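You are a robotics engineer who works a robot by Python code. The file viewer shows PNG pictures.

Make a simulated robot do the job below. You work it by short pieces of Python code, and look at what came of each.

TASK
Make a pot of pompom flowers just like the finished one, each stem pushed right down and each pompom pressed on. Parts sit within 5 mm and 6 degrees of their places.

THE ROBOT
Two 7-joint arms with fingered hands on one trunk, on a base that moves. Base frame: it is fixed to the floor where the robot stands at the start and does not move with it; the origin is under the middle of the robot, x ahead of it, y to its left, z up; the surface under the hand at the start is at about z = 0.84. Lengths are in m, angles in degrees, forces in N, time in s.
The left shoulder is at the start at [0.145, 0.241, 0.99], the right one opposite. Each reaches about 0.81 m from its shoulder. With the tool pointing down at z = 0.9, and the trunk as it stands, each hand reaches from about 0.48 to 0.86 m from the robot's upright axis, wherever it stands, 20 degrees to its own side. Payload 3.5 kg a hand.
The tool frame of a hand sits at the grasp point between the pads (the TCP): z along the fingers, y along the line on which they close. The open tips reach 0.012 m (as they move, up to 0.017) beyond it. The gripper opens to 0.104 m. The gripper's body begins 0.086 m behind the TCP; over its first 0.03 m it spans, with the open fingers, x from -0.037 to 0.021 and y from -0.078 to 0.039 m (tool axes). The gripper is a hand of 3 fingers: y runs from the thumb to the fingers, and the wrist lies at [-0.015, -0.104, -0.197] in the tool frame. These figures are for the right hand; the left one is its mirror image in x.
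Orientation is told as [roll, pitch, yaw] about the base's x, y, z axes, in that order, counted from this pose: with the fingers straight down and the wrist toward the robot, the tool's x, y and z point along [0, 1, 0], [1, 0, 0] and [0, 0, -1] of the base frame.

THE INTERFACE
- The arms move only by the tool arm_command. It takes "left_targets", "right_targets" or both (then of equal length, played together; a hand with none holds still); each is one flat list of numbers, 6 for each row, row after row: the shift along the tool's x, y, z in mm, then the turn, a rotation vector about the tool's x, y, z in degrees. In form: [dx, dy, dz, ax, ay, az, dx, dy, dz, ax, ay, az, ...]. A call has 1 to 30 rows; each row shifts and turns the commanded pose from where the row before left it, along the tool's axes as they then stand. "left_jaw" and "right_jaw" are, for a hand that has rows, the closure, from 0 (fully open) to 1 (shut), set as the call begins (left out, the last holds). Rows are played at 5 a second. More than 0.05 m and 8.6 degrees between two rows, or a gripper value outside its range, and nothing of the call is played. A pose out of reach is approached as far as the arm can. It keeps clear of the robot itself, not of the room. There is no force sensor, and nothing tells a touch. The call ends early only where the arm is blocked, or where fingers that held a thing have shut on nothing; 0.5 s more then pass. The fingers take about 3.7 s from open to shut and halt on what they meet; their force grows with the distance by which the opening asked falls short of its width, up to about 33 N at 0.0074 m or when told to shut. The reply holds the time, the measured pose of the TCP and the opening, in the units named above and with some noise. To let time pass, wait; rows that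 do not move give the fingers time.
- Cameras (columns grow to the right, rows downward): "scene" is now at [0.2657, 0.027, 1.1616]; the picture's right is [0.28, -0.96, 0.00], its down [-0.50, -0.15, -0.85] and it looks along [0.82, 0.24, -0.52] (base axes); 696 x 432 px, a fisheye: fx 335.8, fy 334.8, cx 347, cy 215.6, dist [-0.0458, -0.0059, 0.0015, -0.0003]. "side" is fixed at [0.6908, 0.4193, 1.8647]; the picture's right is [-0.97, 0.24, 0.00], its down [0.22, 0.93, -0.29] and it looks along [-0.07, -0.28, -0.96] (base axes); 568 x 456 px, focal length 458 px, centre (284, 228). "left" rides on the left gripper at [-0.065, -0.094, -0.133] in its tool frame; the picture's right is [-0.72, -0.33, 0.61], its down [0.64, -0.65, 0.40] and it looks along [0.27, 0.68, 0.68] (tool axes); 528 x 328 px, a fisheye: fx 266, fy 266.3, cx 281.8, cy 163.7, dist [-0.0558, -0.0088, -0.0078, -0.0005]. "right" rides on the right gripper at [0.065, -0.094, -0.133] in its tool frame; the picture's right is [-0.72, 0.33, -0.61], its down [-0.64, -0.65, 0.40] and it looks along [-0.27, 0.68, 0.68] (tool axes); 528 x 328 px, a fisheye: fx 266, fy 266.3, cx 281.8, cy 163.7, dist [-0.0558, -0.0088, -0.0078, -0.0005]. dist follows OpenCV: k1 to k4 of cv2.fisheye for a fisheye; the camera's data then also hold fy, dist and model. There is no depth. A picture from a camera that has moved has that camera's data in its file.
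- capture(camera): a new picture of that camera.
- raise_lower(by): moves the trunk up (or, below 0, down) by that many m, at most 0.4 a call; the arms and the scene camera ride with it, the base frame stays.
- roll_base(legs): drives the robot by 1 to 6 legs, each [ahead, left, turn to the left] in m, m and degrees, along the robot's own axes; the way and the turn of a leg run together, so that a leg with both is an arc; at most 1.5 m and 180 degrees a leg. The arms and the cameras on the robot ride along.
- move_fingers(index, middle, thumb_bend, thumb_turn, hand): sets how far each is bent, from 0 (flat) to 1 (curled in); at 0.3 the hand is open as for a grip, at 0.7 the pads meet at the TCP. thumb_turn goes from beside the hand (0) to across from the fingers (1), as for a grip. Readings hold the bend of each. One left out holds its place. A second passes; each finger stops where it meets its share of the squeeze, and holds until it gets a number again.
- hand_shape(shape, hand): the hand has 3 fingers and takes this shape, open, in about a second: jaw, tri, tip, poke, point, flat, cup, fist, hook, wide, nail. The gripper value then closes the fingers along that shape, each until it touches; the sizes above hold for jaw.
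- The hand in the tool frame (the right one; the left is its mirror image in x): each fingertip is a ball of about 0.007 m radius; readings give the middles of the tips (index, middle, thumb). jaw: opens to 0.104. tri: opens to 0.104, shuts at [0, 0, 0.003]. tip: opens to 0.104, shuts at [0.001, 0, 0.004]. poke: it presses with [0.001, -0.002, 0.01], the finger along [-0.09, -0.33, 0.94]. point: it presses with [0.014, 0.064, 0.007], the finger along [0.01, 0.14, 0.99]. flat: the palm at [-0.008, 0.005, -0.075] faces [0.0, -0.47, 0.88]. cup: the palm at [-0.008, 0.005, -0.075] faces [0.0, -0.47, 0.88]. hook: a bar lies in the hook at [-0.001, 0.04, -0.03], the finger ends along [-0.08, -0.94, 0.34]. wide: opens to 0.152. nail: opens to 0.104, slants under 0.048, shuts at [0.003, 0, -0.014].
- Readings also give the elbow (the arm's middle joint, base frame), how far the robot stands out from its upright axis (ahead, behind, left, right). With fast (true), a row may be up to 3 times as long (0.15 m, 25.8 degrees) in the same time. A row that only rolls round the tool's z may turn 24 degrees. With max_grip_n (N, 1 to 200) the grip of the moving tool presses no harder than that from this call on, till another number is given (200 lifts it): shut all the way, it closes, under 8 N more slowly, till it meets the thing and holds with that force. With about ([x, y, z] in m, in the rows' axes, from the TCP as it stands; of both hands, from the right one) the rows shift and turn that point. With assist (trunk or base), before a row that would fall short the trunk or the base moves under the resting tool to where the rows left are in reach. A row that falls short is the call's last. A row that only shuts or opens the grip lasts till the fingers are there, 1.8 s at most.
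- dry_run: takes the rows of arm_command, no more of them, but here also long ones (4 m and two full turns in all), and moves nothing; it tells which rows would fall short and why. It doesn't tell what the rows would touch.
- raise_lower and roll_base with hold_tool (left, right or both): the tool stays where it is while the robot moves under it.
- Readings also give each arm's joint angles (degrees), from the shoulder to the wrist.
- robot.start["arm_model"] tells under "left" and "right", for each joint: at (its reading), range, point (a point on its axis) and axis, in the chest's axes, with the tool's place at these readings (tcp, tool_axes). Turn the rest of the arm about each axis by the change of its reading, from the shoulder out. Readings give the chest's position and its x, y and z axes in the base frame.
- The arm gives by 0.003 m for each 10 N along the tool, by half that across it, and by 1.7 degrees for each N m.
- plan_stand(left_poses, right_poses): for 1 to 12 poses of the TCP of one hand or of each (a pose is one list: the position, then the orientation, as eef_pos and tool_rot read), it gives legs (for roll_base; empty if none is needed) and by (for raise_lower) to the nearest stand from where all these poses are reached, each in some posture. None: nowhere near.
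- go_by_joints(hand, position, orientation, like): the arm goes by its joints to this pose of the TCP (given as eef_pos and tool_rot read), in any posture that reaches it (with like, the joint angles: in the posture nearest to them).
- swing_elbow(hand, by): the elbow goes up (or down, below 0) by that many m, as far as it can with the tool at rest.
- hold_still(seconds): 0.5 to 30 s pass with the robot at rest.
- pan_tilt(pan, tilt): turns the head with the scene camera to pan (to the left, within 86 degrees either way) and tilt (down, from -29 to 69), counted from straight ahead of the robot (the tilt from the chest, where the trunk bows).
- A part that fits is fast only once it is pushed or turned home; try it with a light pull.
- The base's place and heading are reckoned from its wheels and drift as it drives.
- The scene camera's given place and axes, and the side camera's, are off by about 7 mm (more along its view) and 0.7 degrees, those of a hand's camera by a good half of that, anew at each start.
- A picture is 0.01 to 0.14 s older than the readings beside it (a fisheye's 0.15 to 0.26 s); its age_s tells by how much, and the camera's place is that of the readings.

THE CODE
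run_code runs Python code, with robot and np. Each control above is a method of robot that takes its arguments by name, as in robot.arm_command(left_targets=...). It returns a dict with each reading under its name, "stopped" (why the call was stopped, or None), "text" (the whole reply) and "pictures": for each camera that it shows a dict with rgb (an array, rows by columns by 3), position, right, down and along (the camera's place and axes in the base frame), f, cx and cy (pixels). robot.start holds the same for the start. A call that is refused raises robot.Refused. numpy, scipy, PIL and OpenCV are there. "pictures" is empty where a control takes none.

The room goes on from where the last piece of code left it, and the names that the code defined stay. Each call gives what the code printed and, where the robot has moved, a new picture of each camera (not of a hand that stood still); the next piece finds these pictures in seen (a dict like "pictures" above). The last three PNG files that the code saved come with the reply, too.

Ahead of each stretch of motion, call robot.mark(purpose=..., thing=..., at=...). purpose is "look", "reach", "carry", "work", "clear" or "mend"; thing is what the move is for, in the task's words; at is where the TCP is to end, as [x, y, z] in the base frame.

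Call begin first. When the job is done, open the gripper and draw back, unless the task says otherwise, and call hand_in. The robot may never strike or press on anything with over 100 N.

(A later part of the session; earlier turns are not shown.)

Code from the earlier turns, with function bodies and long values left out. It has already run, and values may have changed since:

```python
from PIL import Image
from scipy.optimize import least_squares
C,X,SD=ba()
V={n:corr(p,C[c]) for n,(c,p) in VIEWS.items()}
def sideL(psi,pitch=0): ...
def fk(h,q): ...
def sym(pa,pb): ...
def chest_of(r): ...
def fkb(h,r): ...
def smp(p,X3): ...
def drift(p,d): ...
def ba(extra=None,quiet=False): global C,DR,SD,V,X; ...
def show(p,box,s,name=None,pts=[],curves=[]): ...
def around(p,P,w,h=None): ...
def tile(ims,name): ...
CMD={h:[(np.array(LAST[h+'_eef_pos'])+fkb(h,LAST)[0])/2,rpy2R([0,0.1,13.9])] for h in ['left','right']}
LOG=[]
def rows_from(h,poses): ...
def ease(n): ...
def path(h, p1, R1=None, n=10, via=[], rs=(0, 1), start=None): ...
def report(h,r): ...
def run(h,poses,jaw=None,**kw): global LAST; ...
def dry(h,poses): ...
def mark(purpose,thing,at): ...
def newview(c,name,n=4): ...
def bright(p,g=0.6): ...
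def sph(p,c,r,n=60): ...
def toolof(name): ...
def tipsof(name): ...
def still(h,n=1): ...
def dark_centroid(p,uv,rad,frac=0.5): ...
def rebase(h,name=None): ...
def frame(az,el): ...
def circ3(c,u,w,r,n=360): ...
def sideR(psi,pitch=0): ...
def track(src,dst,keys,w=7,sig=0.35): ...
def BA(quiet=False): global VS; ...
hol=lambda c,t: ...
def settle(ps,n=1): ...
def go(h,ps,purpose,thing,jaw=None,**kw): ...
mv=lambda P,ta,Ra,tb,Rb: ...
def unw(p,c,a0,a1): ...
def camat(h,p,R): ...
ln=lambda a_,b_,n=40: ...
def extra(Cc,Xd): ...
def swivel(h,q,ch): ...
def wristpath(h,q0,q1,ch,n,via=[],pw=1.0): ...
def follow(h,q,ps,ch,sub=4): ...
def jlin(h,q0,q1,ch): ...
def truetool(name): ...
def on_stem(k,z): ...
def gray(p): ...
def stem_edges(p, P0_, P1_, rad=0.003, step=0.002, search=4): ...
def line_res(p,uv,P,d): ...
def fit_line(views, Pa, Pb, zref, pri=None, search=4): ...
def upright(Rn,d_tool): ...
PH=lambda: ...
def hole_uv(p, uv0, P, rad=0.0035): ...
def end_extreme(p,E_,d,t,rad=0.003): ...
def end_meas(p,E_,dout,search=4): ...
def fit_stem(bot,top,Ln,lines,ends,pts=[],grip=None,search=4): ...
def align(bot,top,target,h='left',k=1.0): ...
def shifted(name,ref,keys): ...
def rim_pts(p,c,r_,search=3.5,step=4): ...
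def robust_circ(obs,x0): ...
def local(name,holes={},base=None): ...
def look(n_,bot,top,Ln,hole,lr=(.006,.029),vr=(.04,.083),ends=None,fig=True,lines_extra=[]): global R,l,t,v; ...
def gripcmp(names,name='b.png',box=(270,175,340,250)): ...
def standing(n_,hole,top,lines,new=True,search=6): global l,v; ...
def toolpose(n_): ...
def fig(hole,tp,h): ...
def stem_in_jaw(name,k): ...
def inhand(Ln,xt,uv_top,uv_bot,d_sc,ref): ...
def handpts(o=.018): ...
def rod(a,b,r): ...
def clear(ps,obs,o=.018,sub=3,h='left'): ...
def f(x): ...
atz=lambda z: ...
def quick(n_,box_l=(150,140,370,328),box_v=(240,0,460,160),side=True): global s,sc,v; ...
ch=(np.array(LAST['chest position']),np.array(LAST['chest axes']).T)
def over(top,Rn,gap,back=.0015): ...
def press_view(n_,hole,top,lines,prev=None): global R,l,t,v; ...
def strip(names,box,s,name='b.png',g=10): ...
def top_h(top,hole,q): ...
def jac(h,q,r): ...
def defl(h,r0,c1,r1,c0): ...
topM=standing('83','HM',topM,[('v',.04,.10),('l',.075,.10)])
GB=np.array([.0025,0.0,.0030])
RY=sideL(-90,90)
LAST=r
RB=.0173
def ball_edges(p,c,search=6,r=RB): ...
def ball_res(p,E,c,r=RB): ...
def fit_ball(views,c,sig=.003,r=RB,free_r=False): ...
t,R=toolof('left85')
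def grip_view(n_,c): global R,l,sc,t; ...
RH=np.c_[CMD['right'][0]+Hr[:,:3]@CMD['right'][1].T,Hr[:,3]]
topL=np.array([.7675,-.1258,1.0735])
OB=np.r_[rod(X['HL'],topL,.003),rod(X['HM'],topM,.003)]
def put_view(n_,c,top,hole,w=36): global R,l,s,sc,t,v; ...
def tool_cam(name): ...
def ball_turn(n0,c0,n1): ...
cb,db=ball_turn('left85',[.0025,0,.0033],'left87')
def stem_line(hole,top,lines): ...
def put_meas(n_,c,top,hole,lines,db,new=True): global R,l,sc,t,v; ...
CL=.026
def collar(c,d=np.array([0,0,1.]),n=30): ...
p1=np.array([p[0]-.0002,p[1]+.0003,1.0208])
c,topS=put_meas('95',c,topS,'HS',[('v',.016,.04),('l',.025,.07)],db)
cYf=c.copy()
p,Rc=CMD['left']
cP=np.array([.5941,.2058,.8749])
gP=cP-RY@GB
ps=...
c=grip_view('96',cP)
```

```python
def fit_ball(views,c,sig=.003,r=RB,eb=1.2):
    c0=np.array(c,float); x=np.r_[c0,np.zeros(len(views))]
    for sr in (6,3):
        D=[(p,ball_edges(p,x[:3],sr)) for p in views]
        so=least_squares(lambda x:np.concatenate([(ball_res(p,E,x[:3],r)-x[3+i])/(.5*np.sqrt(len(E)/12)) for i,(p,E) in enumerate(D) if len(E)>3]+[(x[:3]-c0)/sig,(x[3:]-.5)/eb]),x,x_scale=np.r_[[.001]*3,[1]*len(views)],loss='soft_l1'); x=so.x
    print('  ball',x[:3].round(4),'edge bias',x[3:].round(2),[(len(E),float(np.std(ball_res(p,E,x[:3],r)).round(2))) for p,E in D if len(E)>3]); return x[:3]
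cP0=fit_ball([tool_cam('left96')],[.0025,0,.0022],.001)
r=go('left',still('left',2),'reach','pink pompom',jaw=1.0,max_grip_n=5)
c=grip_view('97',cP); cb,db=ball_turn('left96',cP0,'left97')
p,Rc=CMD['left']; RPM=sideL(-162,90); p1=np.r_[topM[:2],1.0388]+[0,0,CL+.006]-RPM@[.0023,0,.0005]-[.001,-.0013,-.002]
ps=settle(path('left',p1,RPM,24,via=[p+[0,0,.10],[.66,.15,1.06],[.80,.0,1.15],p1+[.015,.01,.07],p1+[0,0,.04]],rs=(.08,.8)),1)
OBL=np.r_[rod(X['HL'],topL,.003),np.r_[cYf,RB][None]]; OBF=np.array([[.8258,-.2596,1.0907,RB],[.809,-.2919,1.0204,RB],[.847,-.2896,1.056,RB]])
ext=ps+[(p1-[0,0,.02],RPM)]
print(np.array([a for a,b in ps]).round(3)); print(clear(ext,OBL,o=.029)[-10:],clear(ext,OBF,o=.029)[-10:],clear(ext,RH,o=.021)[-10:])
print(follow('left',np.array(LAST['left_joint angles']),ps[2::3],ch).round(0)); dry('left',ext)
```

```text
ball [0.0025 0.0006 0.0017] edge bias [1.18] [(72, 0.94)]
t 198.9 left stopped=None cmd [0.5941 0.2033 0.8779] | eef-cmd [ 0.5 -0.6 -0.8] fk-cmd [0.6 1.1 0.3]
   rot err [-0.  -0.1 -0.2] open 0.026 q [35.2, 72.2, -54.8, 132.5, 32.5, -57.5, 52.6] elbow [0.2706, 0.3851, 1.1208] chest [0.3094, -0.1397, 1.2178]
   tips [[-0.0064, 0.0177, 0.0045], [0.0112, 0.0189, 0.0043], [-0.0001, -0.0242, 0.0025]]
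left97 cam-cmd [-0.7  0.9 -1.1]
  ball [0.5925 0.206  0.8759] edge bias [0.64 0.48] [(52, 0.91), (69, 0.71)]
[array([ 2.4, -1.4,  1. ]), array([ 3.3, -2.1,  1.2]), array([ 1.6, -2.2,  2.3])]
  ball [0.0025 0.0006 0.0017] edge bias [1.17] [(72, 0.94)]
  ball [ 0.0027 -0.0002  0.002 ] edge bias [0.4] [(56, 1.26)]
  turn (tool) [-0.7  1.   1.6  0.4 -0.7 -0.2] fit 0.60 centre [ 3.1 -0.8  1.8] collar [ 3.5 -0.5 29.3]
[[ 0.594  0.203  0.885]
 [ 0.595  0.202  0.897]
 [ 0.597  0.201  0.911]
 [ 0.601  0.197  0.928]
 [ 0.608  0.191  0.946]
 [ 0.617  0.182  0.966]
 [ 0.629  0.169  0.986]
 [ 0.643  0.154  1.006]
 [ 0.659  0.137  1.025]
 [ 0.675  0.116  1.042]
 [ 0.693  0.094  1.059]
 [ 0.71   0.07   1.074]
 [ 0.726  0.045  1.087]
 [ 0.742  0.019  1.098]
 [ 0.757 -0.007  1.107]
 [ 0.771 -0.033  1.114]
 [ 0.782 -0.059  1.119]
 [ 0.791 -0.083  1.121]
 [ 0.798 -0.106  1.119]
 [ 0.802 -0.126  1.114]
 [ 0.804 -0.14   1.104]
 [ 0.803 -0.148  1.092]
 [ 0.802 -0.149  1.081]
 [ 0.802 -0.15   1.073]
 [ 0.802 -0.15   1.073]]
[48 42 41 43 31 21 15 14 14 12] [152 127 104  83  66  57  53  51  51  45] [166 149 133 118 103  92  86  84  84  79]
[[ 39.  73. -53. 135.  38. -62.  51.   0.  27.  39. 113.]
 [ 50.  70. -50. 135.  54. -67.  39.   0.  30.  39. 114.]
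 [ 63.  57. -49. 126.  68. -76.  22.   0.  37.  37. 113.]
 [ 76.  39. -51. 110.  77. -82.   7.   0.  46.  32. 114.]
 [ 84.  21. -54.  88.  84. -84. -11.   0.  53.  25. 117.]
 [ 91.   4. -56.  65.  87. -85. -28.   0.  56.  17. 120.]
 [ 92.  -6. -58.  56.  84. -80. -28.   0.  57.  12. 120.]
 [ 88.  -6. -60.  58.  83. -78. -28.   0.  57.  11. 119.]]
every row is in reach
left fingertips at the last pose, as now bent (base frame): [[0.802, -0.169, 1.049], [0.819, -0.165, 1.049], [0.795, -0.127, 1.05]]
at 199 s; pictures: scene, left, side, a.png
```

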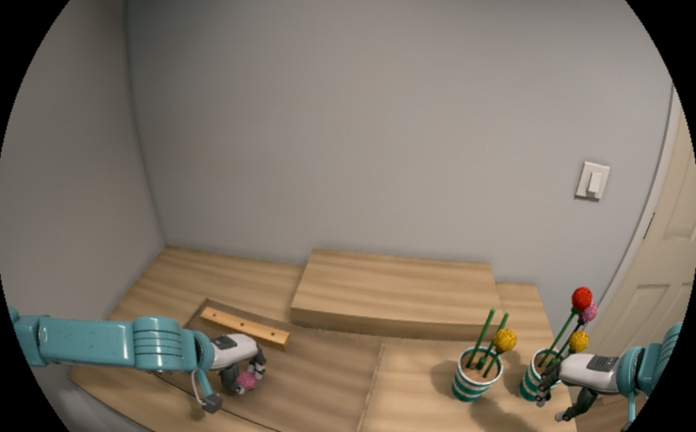

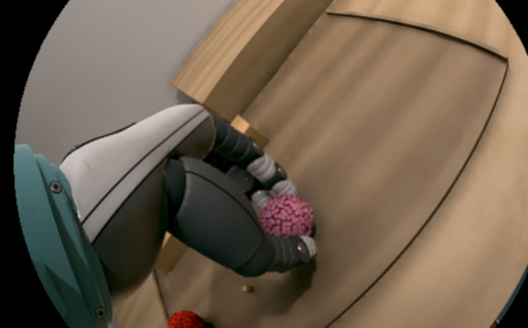

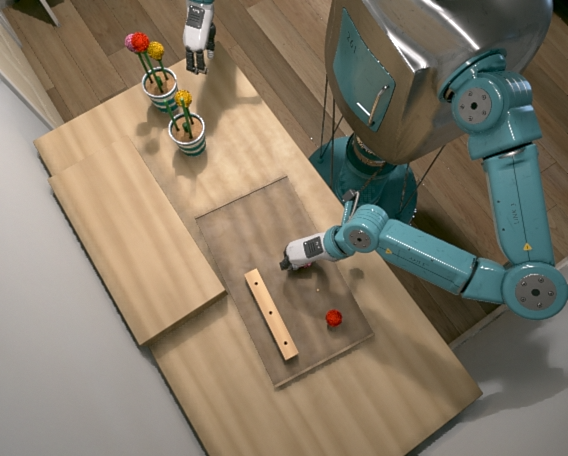

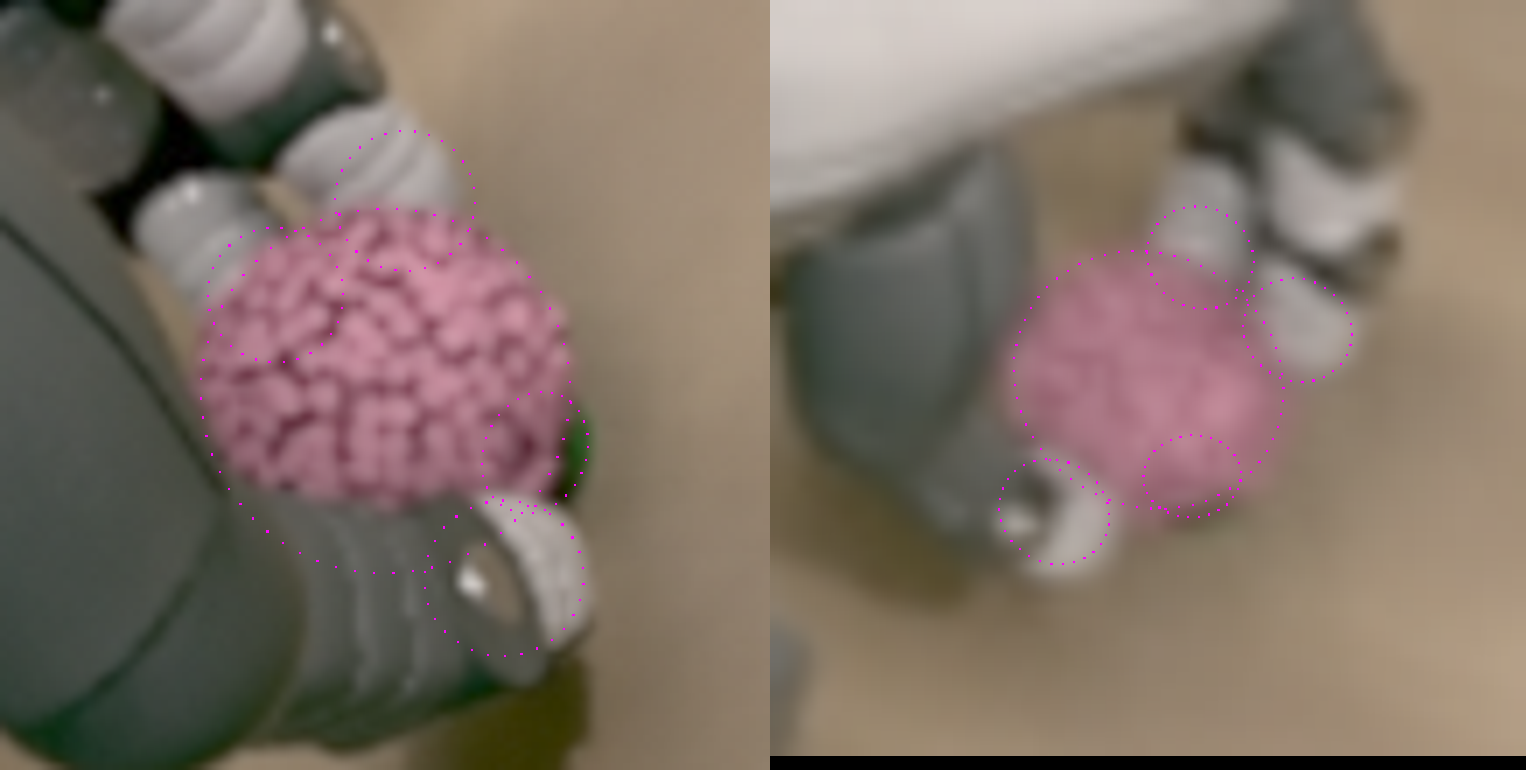

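```python
p1=np.r_[topM[:2],1.0388]+[0,0,CL+.0055]-RPM@[.0027,-.0015,.0003]-[.0007,-.0013,-.002]
ps=settle(path('left',p1,RPM,23,via=[p+[0,0,.07],p+[0,0,.12],[.70,.13,1.08],[.81,-.01,1.15],p1+[.012,.008,.065],p1+[0,0,.04]],rs=(.1,.8)),1)
r=go('left',ps,'carry','pink pompom')
newview('left','left98'); newview('right','right98'); cb,db=ball_turn('left96',cP0,'left98')
tile([Image.fromarray(V['left98']['rgb']).resize((924,574),Image.BICUBIC),Image.fromarray(V['right98']['rgb']).resize((924,574),Image.BICUBIC)],'b.png')
topM[2]=1.0388
c,tp=put_meas('98',topM+[0,0,CL+.0055],topM,'HM',[('v',.004,.02),('v',.05,.10),('l',.02,.10)],db,new=False)
```

```text
t 203.9 left stopped=None cmd [ 0.8022 -0.1512  1.0726] | eef-cmd [-0.5 -1.5  1.5] fk-cmd [-0.4 -1.2  1.3]
   rot err [-0.   -0.32  0.2 ] open 0.0252 q [94.1, -3.3, -72.2, 58.1, 94.1, -70.3, -27.1] elbow [0.5728, 0.1265, 1.2116] chest [0.3093, -0.1409, 1.2186]
   tips [[-0.0064, 0.0177, 0.0045], [0.0112, 0.0189, 0.0043], [-0.0001, -0.0242, 0.0025]]
left98 cam-cmd [-2.6 -1.5 -0.1]
right98 cam-cmd [0.6 1.6 0.2]
  ball [0.0025 0.0006 0.0017] edge bias [1.17] [(72, 0.94)]
  ball [ 0.003  -0.0006  0.002 ] edge bias [0.82] [(52, 1.11)]
  turn (tool) [-0.8  0.4  1.1  0.1  0.   0.1] fit 0.86 centre [ 3.  -0.6  2. ] collar [ 3.2 -0.2 29.5]
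  left98 shift [ 1.  -0.3  0.9] 86 rms 0.13
  right98 shift [-0.9 -0.9  0.5] 85 rms 0.19
top [ 0.8061 -0.1499  1.0388] tilt [0.6 0.1] foot [-0.9  0.1  0. ] [10, 28, 20]
  ball [ 0.8031 -0.1507  1.0737] edge bias [0.25 0.95] [(51, 1.32), (38, 0.96)]
ball in hand [ 2.2 -1.2 -0. ] ball-top [-3.  -0.8 34.9] collar-top [-2.6 -1.   7.4] tilt [-0.9  0.5] hand-cmd [-0.8 -1.3  1. ]
at 204 s; pictures: scene, left, side, b.png, a.png
```

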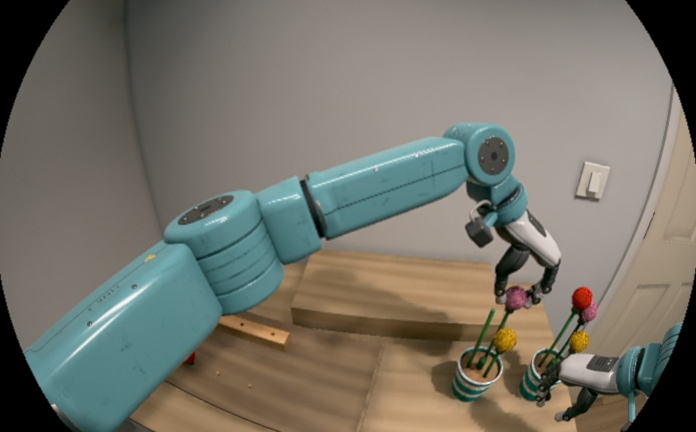

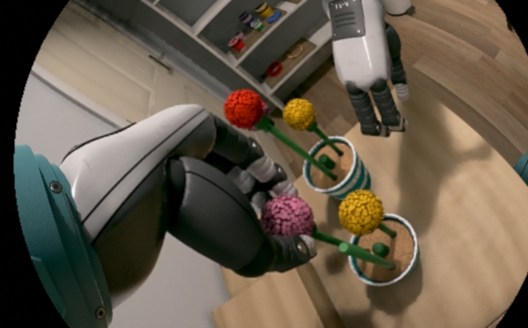

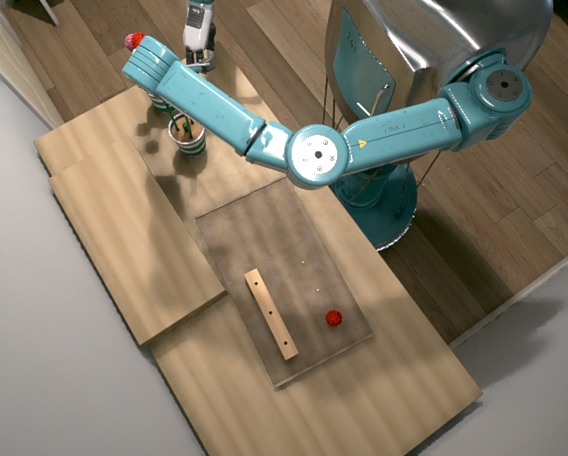

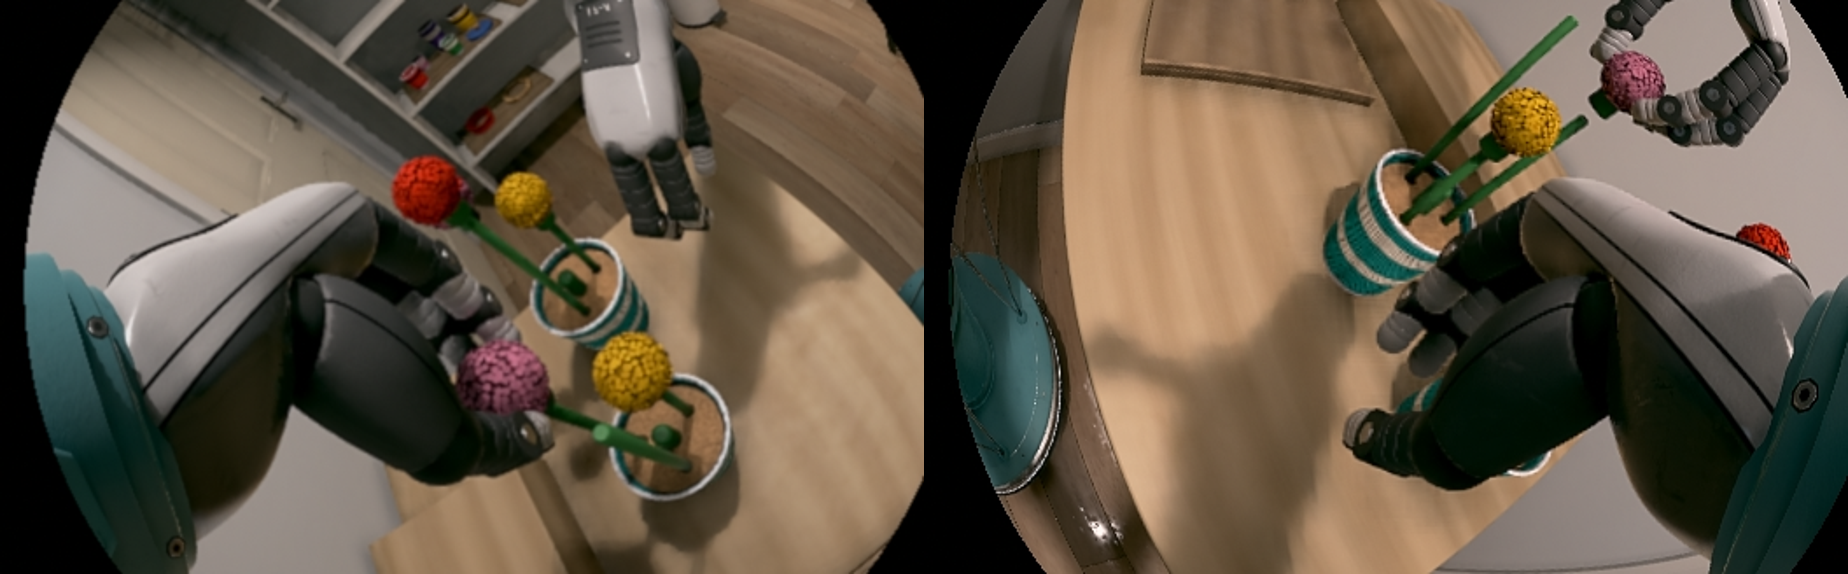

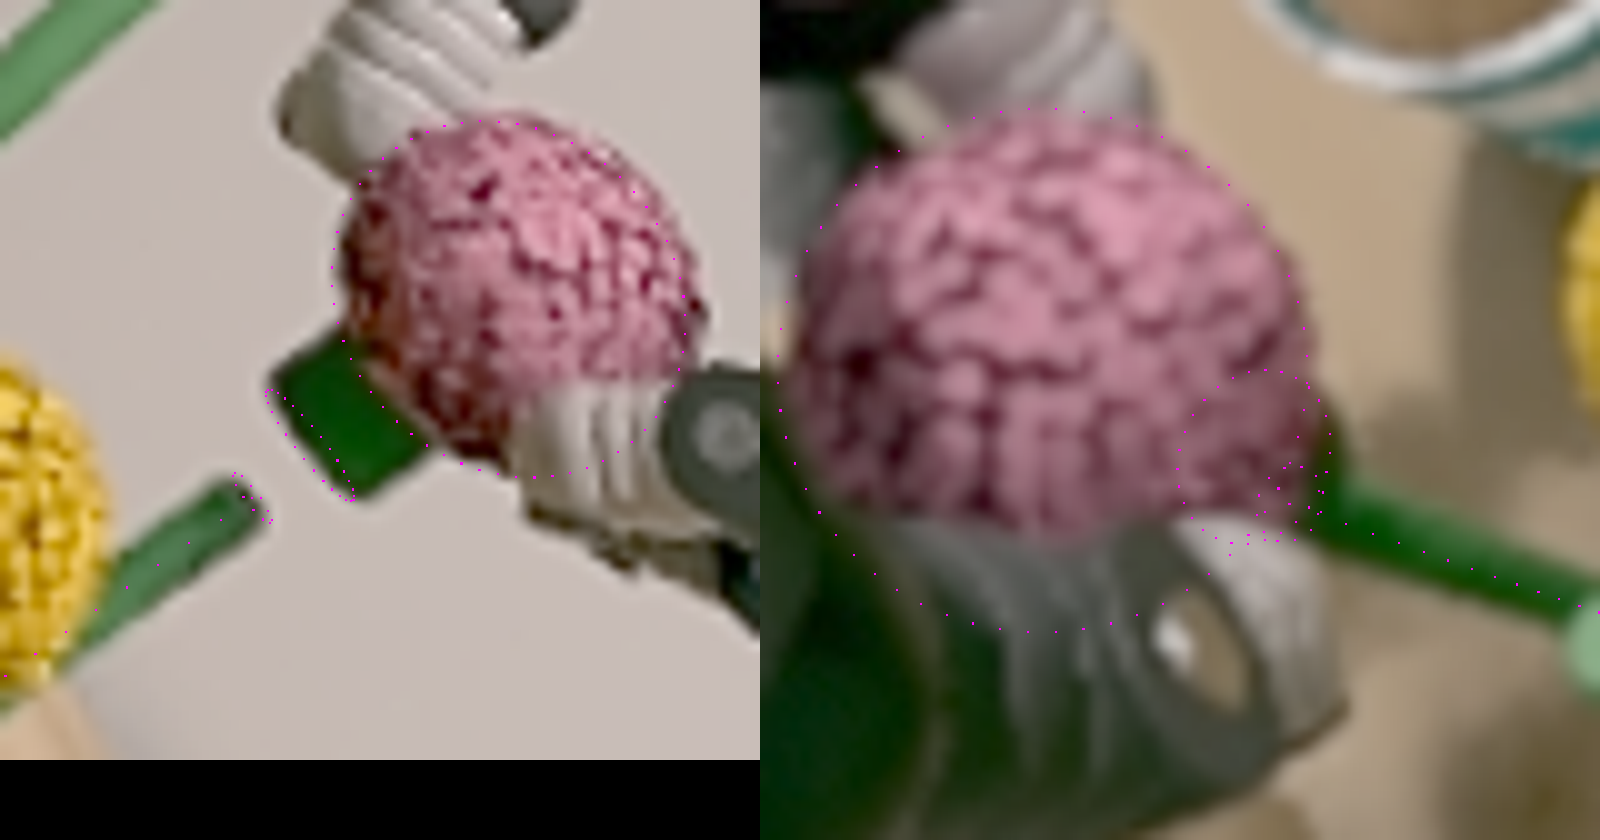

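```python
LM_=[('v',.004,.02),('v',.05,.10),('l',.015,.048)]
c,topM=put_meas('98',c,topM,'HM',LM_,db,new=False)
e=topM-(c-(R@db)*CL); p,Rc=CMD['left']; dlt=np.array([e[0],e[1],-.0062]); print(dlt)
r=go('left',settle(path('left',p+dlt,Rc,3,via=[p+dlt*[1,1,.3]]),1),'carry','pink pompom')
c,topM=put_meas('99',c+dlt,topM,'HM',LM_,db)
sc=newview('scene','scene99'); show(bright(sc,.7),around(sc,c-[0,0,.03],30),12,'b.png',curves=[sph(sc,c,RB,60),collar(c),ln(X['HM'],topM,30)])
```

```text
left98 shift [ 1.  -0.3  0.9] 86 rms 0.13
  right98 shift [-0.9 -0.9  0.5] 85 rms 0.19
top [ 0.8062 -0.1498  1.0388] tilt [0.7 0.1] foot [-1.  0.  0.] [10, 28, 22]
  ball [ 0.8031 -0.1507  1.0738] edge bias [0.19 0.91] [(52, 1.31), (38, 0.95)]
ball in hand [ 2.1 -1.2 -0.1] ball-top [-3.1 -0.9 35. ] collar-top [-2.7 -1.1  7.5] tilt [-0.9  0.5] hand-cmd [-0.8 -1.3  1. ]
[ 0.00275221  0.0011369  -0.0062    ]
t 204.8 left stopped=None cmd [ 0.805  -0.1501  1.0664] | eef-cmd [ 0.1 -0.8  0.8] fk-cmd [ 0.9 -0.8  1. ]
   rot err [-0.1  -0.35  0.2 ] open 0.0252 q [96.4, -2.8, -77.8, 57.0, 99.8, -66.8, -28.7] elbow [0.5711, 0.1287, 1.2203] chest [0.3102, -0.1406, 1.2182]
   tips [[-0.0064, 0.0177, 0.0045], [0.0112, 0.0189, 0.0043], [-0.0001, -0.0242, 0.0025]]
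left99 cam-cmd [-1.2  0.4  0.1]
right99 cam-cmd [ 0.8  1.7 -0.1]
  left99 shift [-0.6 -2.8 -2.1] 91 rms 0.09
  right99 shift [-1.1 -1.3  1.6] 86 rms 0.15
top [ 0.8063 -0.1499  1.0388] tilt [0.8 0.1] foot [-1.   0.1  0. ] [9, 28, 20]
  ball [ 0.806  -0.1501  1.0647] edge bias [0.39 0.26] [(50, 1.14), (40, 0.89)]
ball in hand [ 2.2 -1.3  0.2] ball-top [-0.4 -0.2 25.9] collar-top [ 0.1 -0.4 -1.6] tilt [-1.   0.5] hand-cmd [-0.8 -1.9 -1.6]
at 205 s; pictures: scene, left, side, a.png, b.png
```

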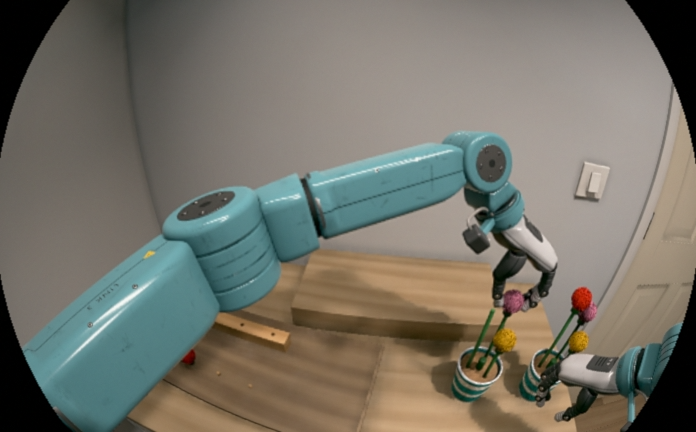

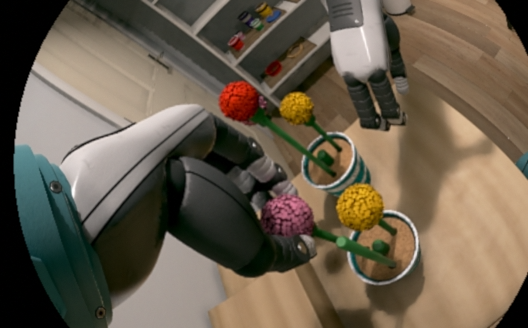

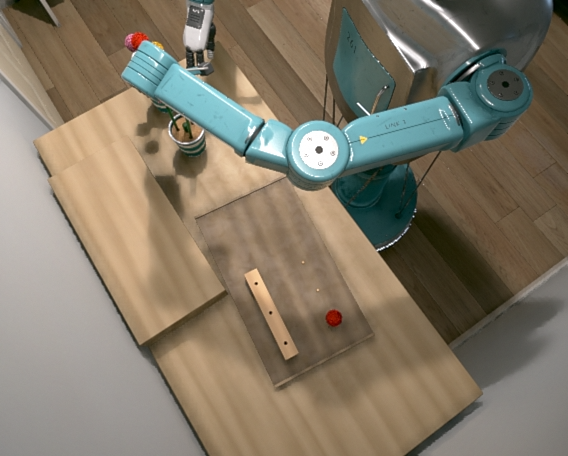

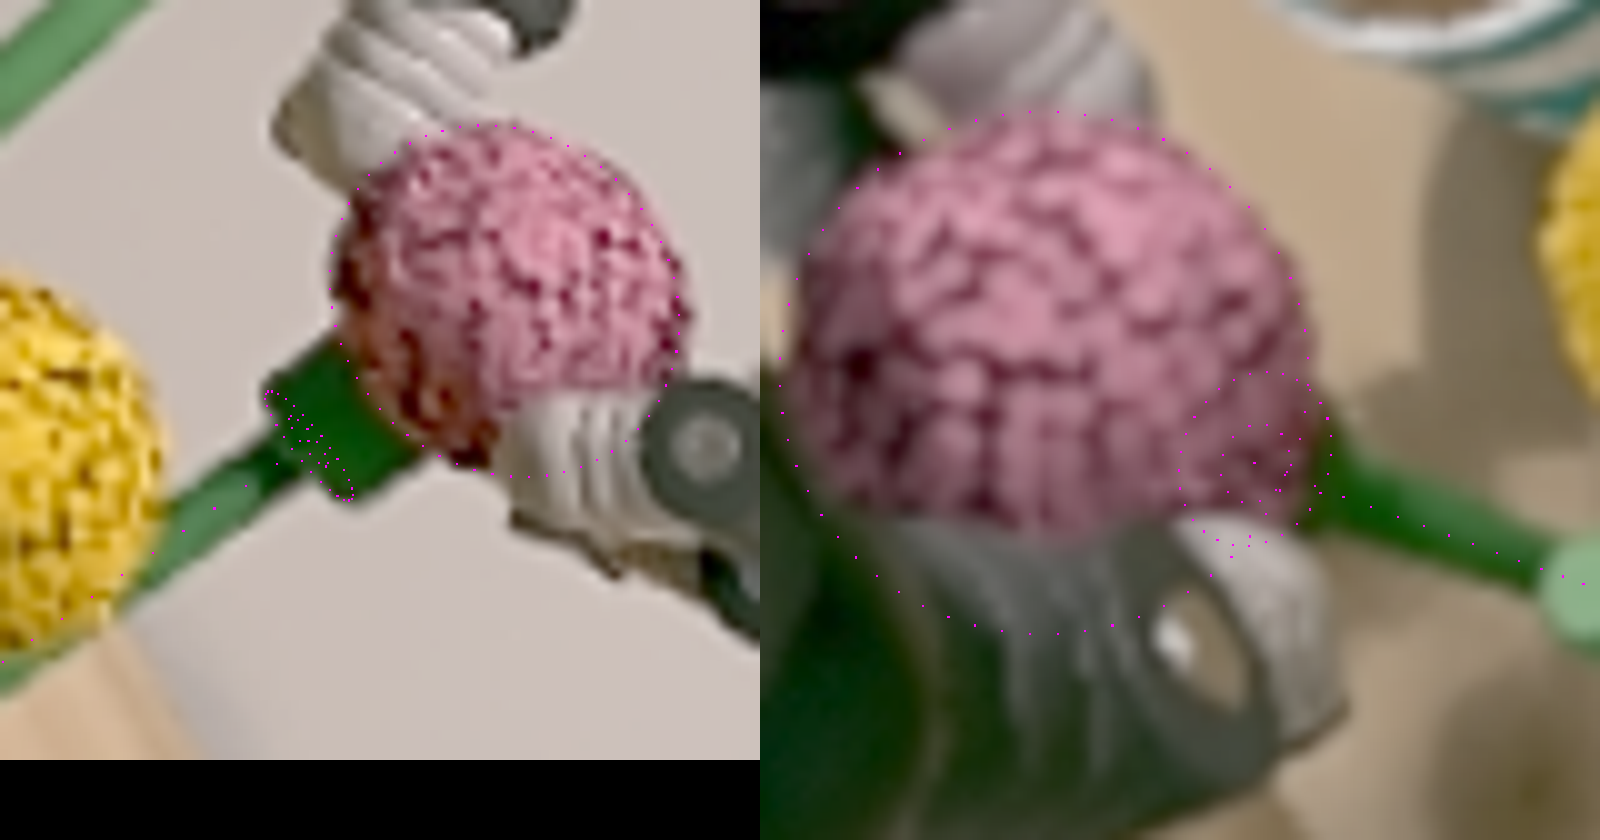

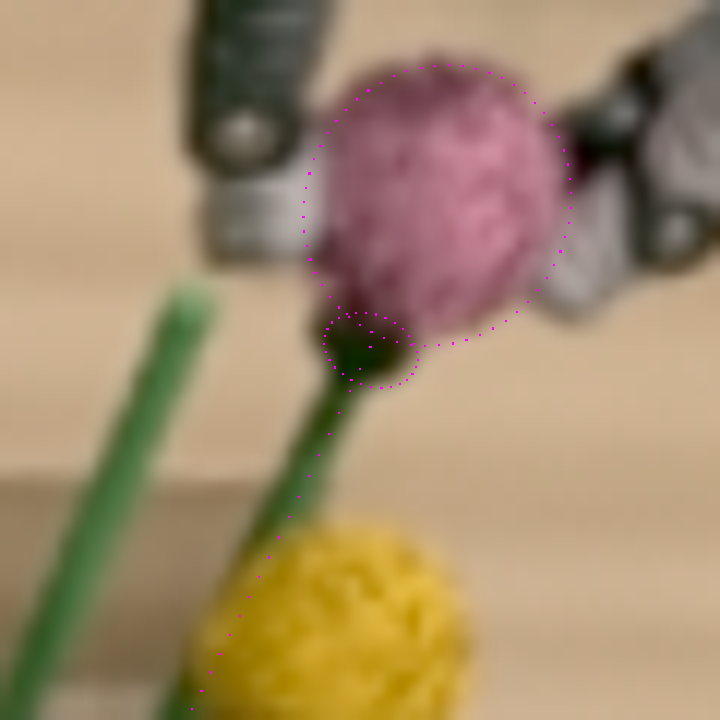

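```python
p,Rc=CMD['left']; dlt=np.array([0,.0002,-.007])
r=go('left',settle(path('left',p+dlt,Rc,4),1),'carry','pink pompom')
LM_=[('v',.012,.02),('v',.05,.10),('l',.022,.048)]
c,topM=put_meas('100',c+dlt,topM,'HM',LM_,db); cb,db2=ball_turn('left96',cP0,'left100')
```

```text
t 205.9 left stopped=None cmd [ 0.805  -0.1499  1.0594] | eef-cmd [-1.  -1.5 -0.4] fk-cmd [-1.2 -1.2 -2. ]
   rot err [-0.22  0.03  0.1 ] open 0.0254 q [98.9, -2.4, -84.7, 56.6, 106.8, -62.8, -30.2] elbow [0.5737, 0.1296, 1.229] chest [0.308, -0.1408, 1.2169]
   tips [[-0.0064, 0.0177, 0.0045], [0.0112, 0.0189, 0.0043], [-0.0001, -0.0242, 0.0025]]
left100 cam-cmd [ 0.3 -0.4 -2.3]
right100 cam-cmd [0.6 1.6 0. ]
  left100 shift [-0.3 -1.5 -0.6] 92 rms 0.14
  right100 shift [-0.7 -1.2  1.8] 87 rms 0.26
top [ 0.8079 -0.1495  1.0388] tilt [1.8 0.2] foot [-1.5  0.3  0. ] [5, 28, 14]
  ball [ 0.8063 -0.1497  1.056 ] edge bias [0.48 0.45] [(50, 1.22), (39, 0.92)]
ball in hand [ 2.3 -1.4  0.3] ball-top [-1.6 -0.2 17.2] collar-top [ -1.4  -0.6 -10.3] tilt [-0.4  0.7] hand-cmd [-0.4 -1.9 -3.1]
  ball [0.0025 0.0006 0.0017] edge bias [1.17] [(72, 0.94)]
  ball [ 0.003  -0.0006  0.002 ] edge bias [0.8] [(51, 1.23)]
  turn (tool) [-1.5  0.7  1.5  0.1  0.2 -0. ] fit 0.78 centre [ 3.1 -0.3  1.9] collar [ 3.4  0.4 29.4]
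at 206 s; pictures: scene, left, side, a.png
```

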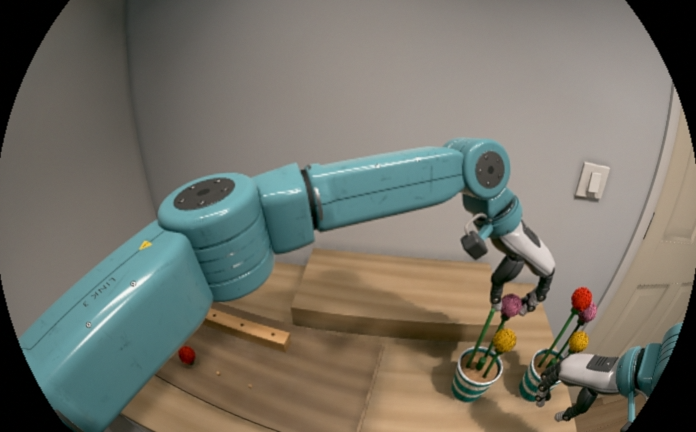

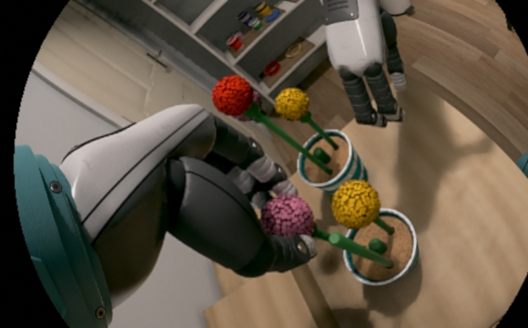

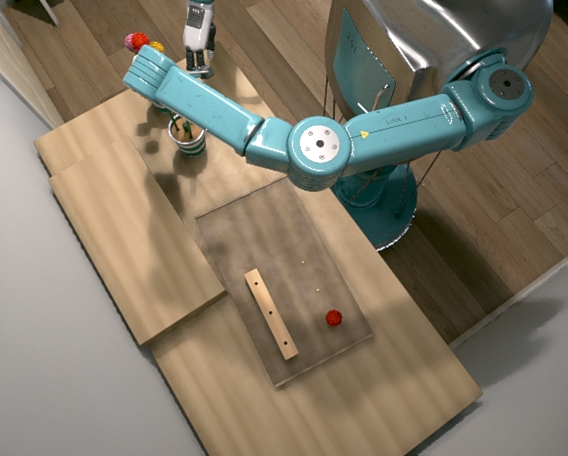

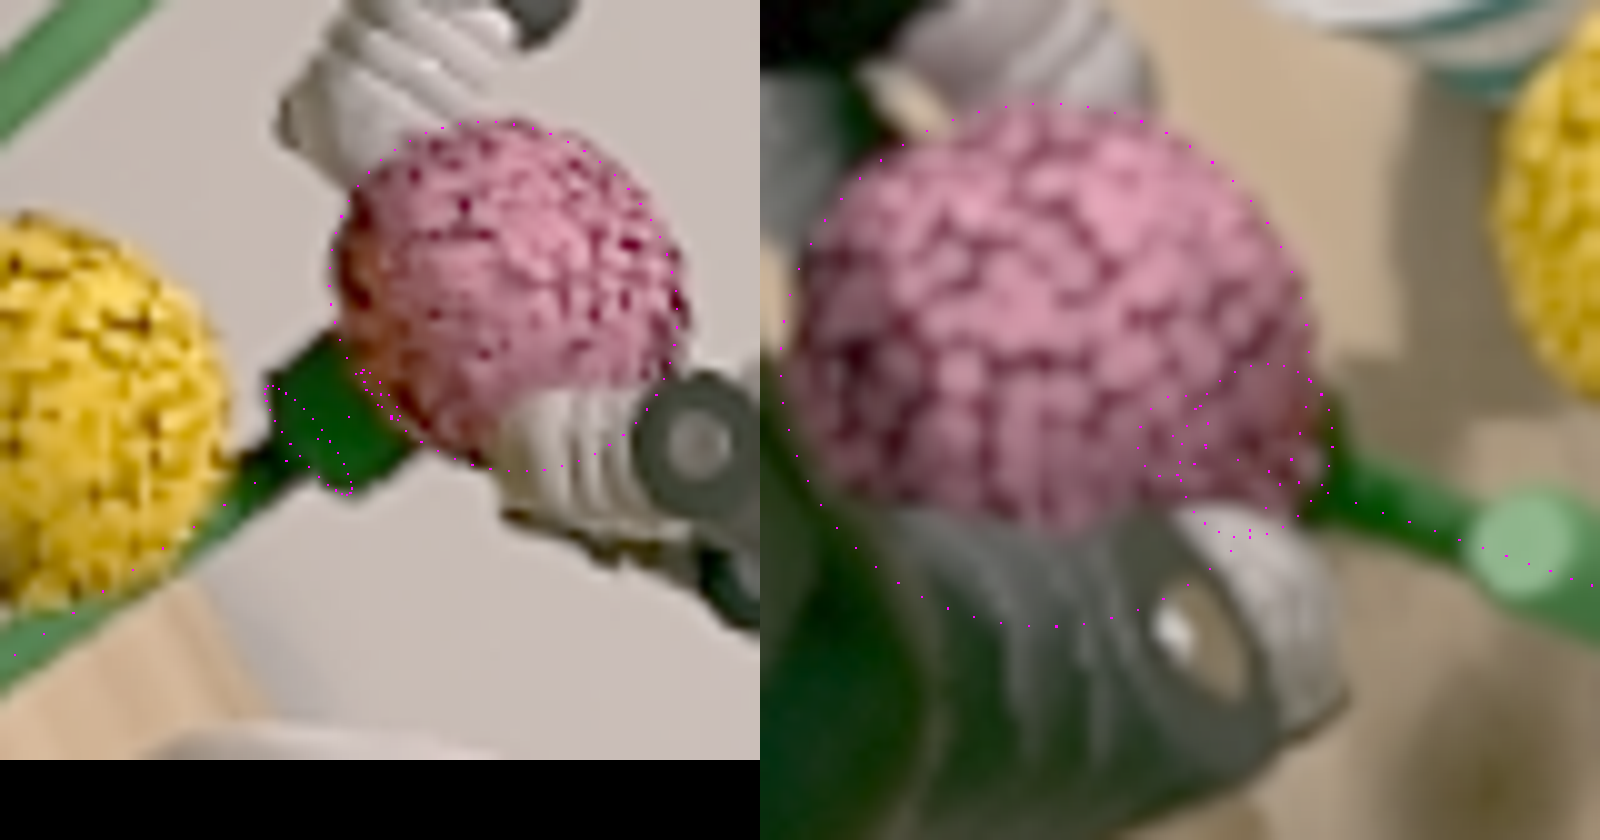

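```python
p,Rc=CMD['left']; dlt=np.array([-.0008,0,-.0072])
r=go('left',settle(path('left',p+dlt,Rc,5),2),'work','pink pompom',jaw=1.0,max_grip_n=11)
LM_=[('v',.05,.10),('l',.026,.040)]
c,tp=put_meas('101',c+[0,0,-.002],topM,'HM',LM_,db); cb,db2=ball_turn('left96',cP0,'left101'); defl('left',LOG[-2][2],LOG[-1][1],LOG[-1][2],LOG[-2][1])
p,Rc=CMD['left']; p_seat=p.copy()
if abs(c[2]-1.0538)<.0015:
    dlt=np.array([0,0,.0215])
    r=go('left',settle(path('left',p+dlt,Rc,5),1),'work','pink pompom',jaw=1.0,max_grip_n=6)
    c,tp=put_meas('102',c+[0,0,.016],topM,'HM',[('v',.004,.02),('v',.05,.10),('l',.015,.045)],db)
    strip(['right98','right101','right102'],(290,10,430,140),4,g=200)
```

```text
t 207.6 left stopped=None cmd [ 0.8042 -0.1499  1.0522] | eef-cmd [ 0.4 -1.3  3. ] fk-cmd [-0.9 -2.   2.4]
   rot err [-0.19 -0.06  0.4 ] open 0.0259 q [98.4, -2.3, -84.6, 56.9, 106.4, -62.4, -30.1] elbow [0.5707, 0.1317, 1.2293] chest [0.3076, -0.1408, 1.217]
   tips [[-0.0052, 0.0166, 0.0039], [0.011, 0.0178, 0.0023], [0.0006, -0.0233, 0.0033]]
left101 cam-cmd [-0.7 -1.4  3.9]
right101 cam-cmd [0.2 1.7 0.1]
  left101 shift [ 0.7 -0.7 -2.8] 92 rms 0.13
  right101 shift [-0.9 -0.9  0.8] 80 rms 0.14
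top [ 0.8063 -0.1498  1.0388] tilt [ 0.6 -0. ] foot [-0.7  0.3  0. ] [29, 8]
  ball [ 0.8059 -0.1506  1.0538] edge bias [0.72 0.47] [(49, 1.08), (39, 0.55)]
ball in hand [ 2.4 -1.3 -0.4] ball-top [-0.4 -0.7 15. ] collar-top [ -0.1  -1.2 -12.5] tilt [-0.5  0.9] hand-cmd [-0.2 -2.7  1.3]
  ball [0.0025 0.0006 0.0017] edge bias [1.17] [(72, 0.94)]
  ball [0.0032 0.0001 0.0016] edge bias [0.82] [(53, 1.12)]
  turn (tool) [-2.5  0.2  3.7  0.1  0.6 -0.1] fit 0.87 centre [3.2 0.7 1.6] collar [ 3.3  1.9 29. ]
left 207.6 dq [ 0.19 -0.18  0.5  -0.37  0.   -0.34 -0.03] 
   torque per 10N [4.59 0.14 3.5  0.04 0.61 0.84 0.09] fk-cmd [-0.9 -2.   2.4] chest d [-0.4  0.   0.1] chest rot [ 0.   -0.02  0.  ]
t 209.1 left stopped=None cmd [ 0.8042 -0.1499  1.0737] | eef-cmd [ 0.3  0.7 -0.4] fk-cmd [-0.9 -0.4 -1.3]
   rot err [-0.16  0.16  0.1 ] open 0.0241 q [100.0, -2.4, -83.3, 56.4, 106.8, -64.4, -29.7] elbow [0.5721, 0.1291, 1.232] chest [0.3081, -0.1408, 1.2169]
   tips [[-0.0053, 0.0178, 0.0052], [0.011, 0.0178, 0.0023], [-0.001, -0.024, 0.0035]]
left102 cam-cmd [-0.1  0.5 -1.1]
right102 cam-cmd [0.7 1.7 0.1]
  left102 shift [-0.3 -1.7 -1.8] 90 rms 0.14
  right102 shift [-1.1 -1.2  1.2] 85 rms 0.12
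top [ 0.806  -0.1489  1.0388] tilt [0.7 0.2] foot [-1.1  0.7  0. ] [9, 31, 20]
  ball [ 0.8051 -0.1496  1.07  ] edge bias [0.57 0.7 ] [(52, 1.11), (38, 0.8)]
ball in hand [ 2.  -1.1  0.8] ball-top [-1.  -0.7 31.2] collar-top [-0.8 -1.1  3.7] tilt [-0.4  0.8] hand-cmd [-0.7 -1.5 -3. ]
at 209 s; pictures: scene, left, side, a.png, b.png
```

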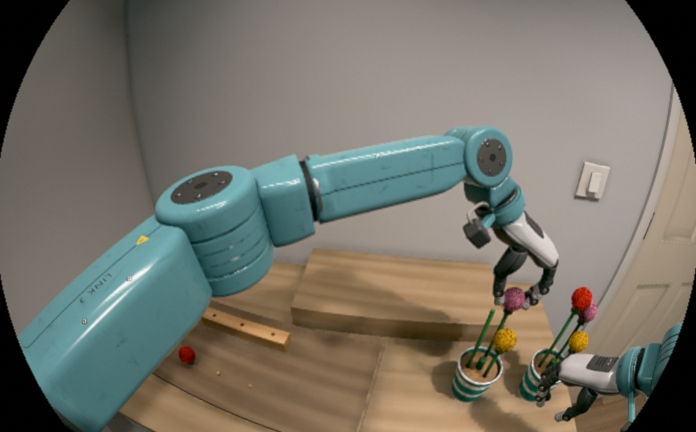

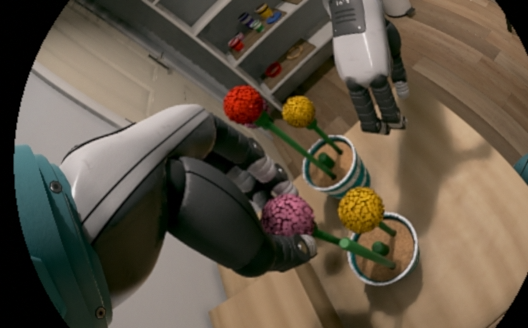

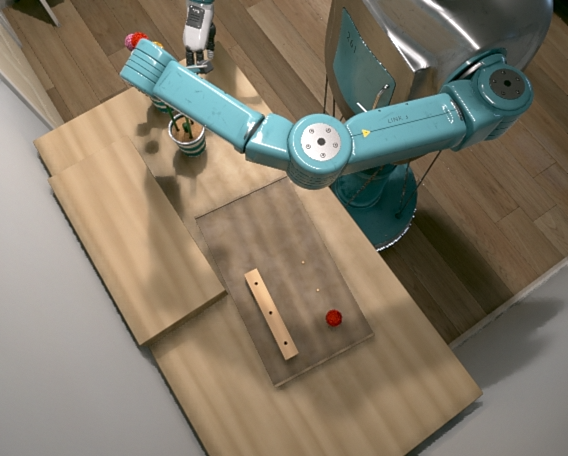

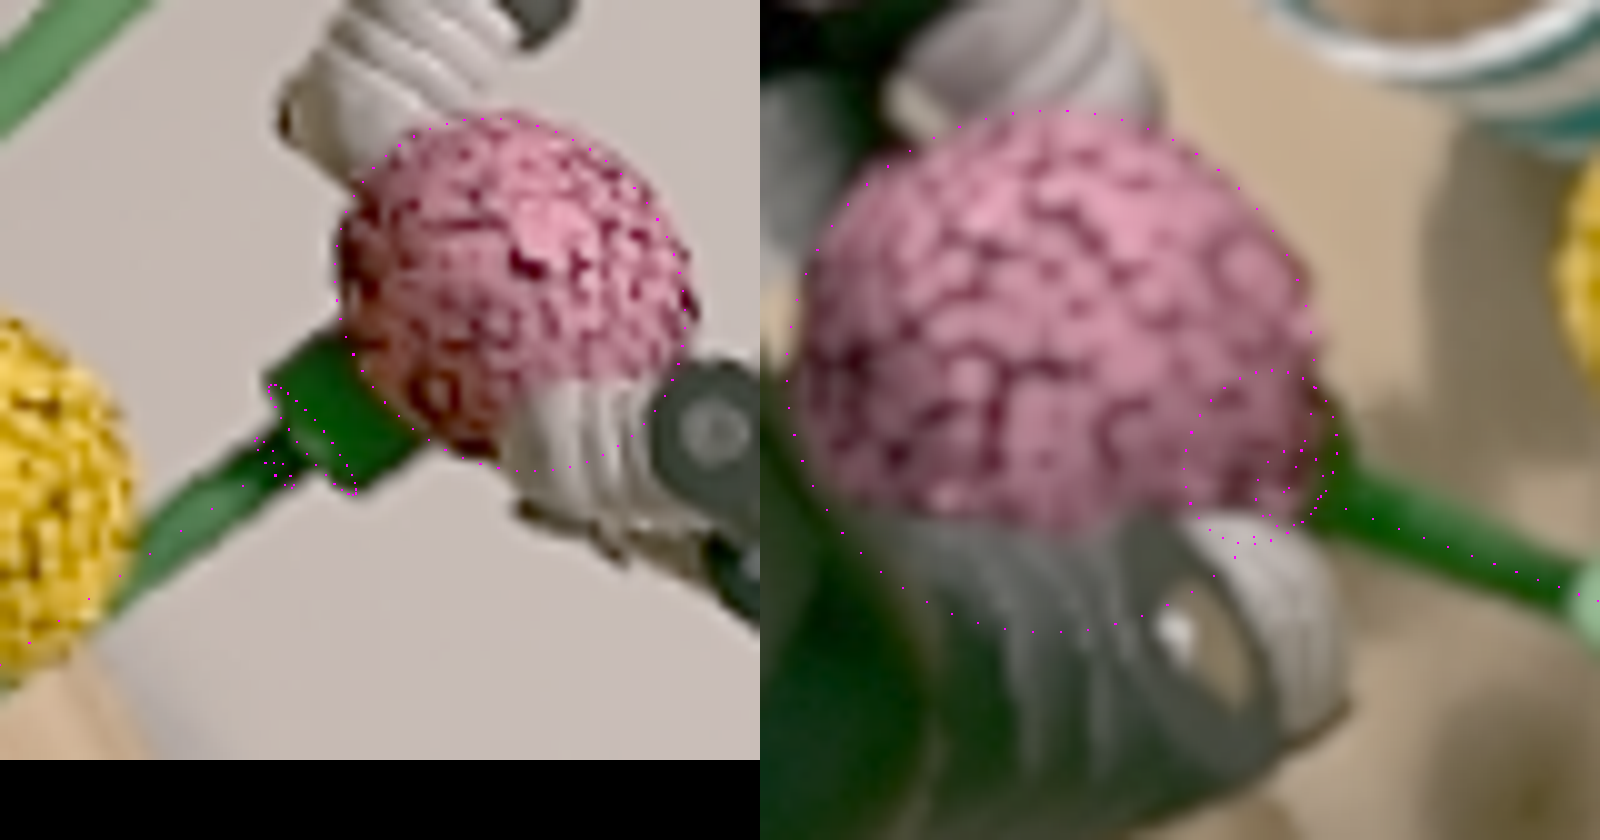

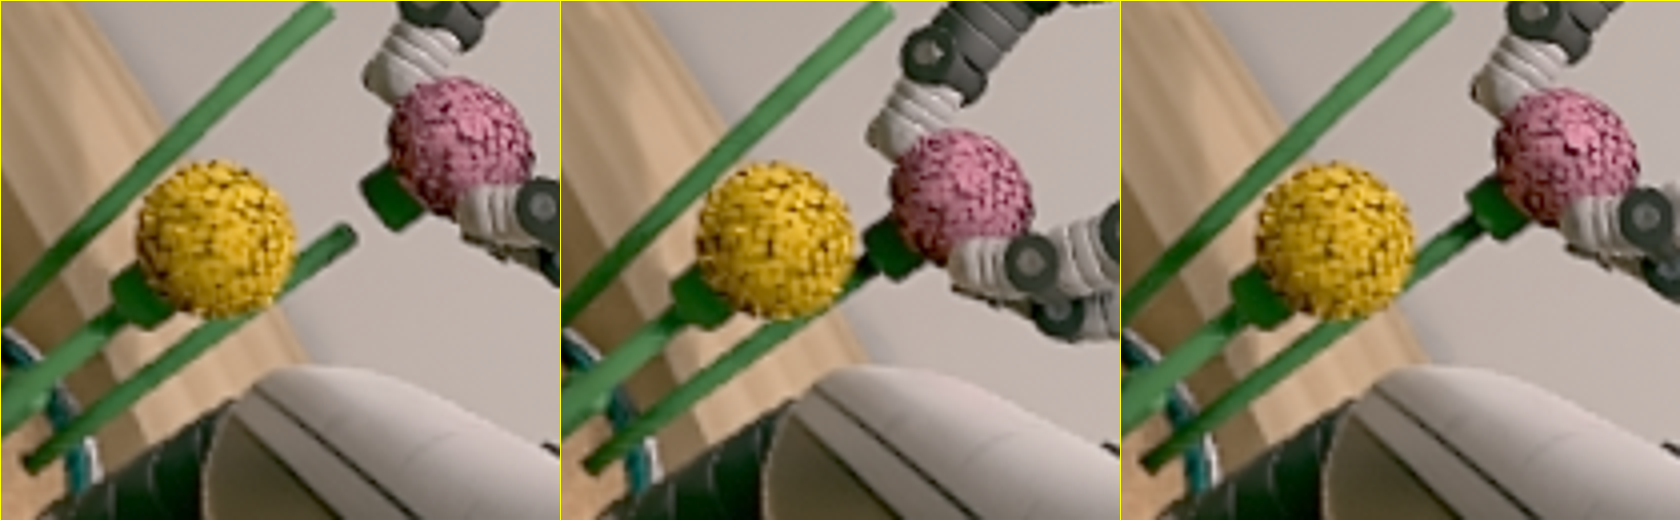

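```python
p,Rc=CMD['left']; p1=np.array([p[0]-.0006,p[1]-.0001,1.0555])
r=go('left',settle(path('left',p1,Rc,5),1),'work','middle stem')
c,tp=put_meas('103',np.r_[c[:2],1.054],topM,'HM',LM_,db)
print(c[:2]-X['HM'][:2])
if np.linalg.norm(c[:2]-X['HM'][:2])<.002:
    r=go('left',still('left',1),'clear','pink pompom',jaw=0.58)
    c,tp=put_meas('104',c,topM,'HM',LM_,db)
    strip(['right101','right103','right104'],(290,10,430,140),4,g=200)
```

```text
t 210.4 left stopped=None cmd [ 0.8036 -0.15    1.0555] | eef-cmd [-0.8 -1.4  1.1] fk-cmd [-1.3 -1.2  0.4]
   rot err [-0.16  0.16  0.1 ] open 0.0246 q [98.2, -2.0, -83.9, 57.6, 105.5, -62.8, -29.5] elbow [0.569, 0.1328, 1.2224] chest [0.3078, -0.1408, 1.217]
   tips [[-0.0053, 0.0178, 0.0052], [0.011, 0.0178, 0.0023], [-0.001, -0.024, 0.0035]]
left103 cam-cmd [-1.5 -0.5  1.3]
right103 cam-cmd [0.4 1.7 0.2]
  left103 shift [ 1.5 -0.9 -2.3] 92 rms 0.17
  right103 shift [-0.7 -0.9  0.7] 85 rms 0.12
top [ 0.8052 -0.1491  1.0388] tilt [0.2 0.2] foot [-0.9  0.6  0. ] [30, 8]
  ball [ 0.8045 -0.1497  1.0541] edge bias [0.64 0.61] [(50, 1.14), (41, 0.92)]
ball in hand [ 1.8 -1.5  0.3] ball-top [-0.7 -0.6 15.3] collar-top [ -0.5  -0.9 -12.2] tilt [-0.4  0.8] hand-cmd [-0.4 -1.7 -1.1]
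[-0.00115248  0.0004547 ]
t 211.6 left stopped=None cmd [ 0.8036 -0.15    1.0555] | eef-cmd [-0.4  0.3 -1. ] fk-cmd [-1.2 -0.8 -1.4]
   rot err [-0.16  0.16  0.1 ] open 0.0424 q [98.1, -2.0, -84.0, 57.6, 105.4, -62.8, -29.5] elbow [0.572, 0.1303, 1.2253] chest [0.3081, -0.1408, 1.2169]
   tips [[-0.0061, 0.0294, 0.0041], [0.0105, 0.0288, 0.0042], [-0.0011, -0.0297, 0.0031]]
left104 cam-cmd [-0.8  0.2  0.3]
right104 cam-cmd [0.7 1.7 0.1]
  left104 shift [-0.  -2.1 -3. ] 92 rms 0.15
  right104 shift [-1.  -0.9  0.9] 83 rms 0.13
top [ 0.8044 -0.1497  1.0388] tilt [-0.2 -0.2] foot [-0.7  0.7  0. ] [29, 7]
  ball [ 0.8034 -0.1505  1.0546] edge bias [0.43 0.25] [(72, 1.26), (52, 0.43)]
ball in hand [ 1.3 -1.2 -1.9] ball-top [-1.  -0.8 15.8] collar-top [ -0.8  -1.1 -11.6] tilt [-0.4  0.7] hand-cmd [-1.1 -2.1 -2.8]
at 212 s; pictures: scene, left, side, a.png, b.png
```

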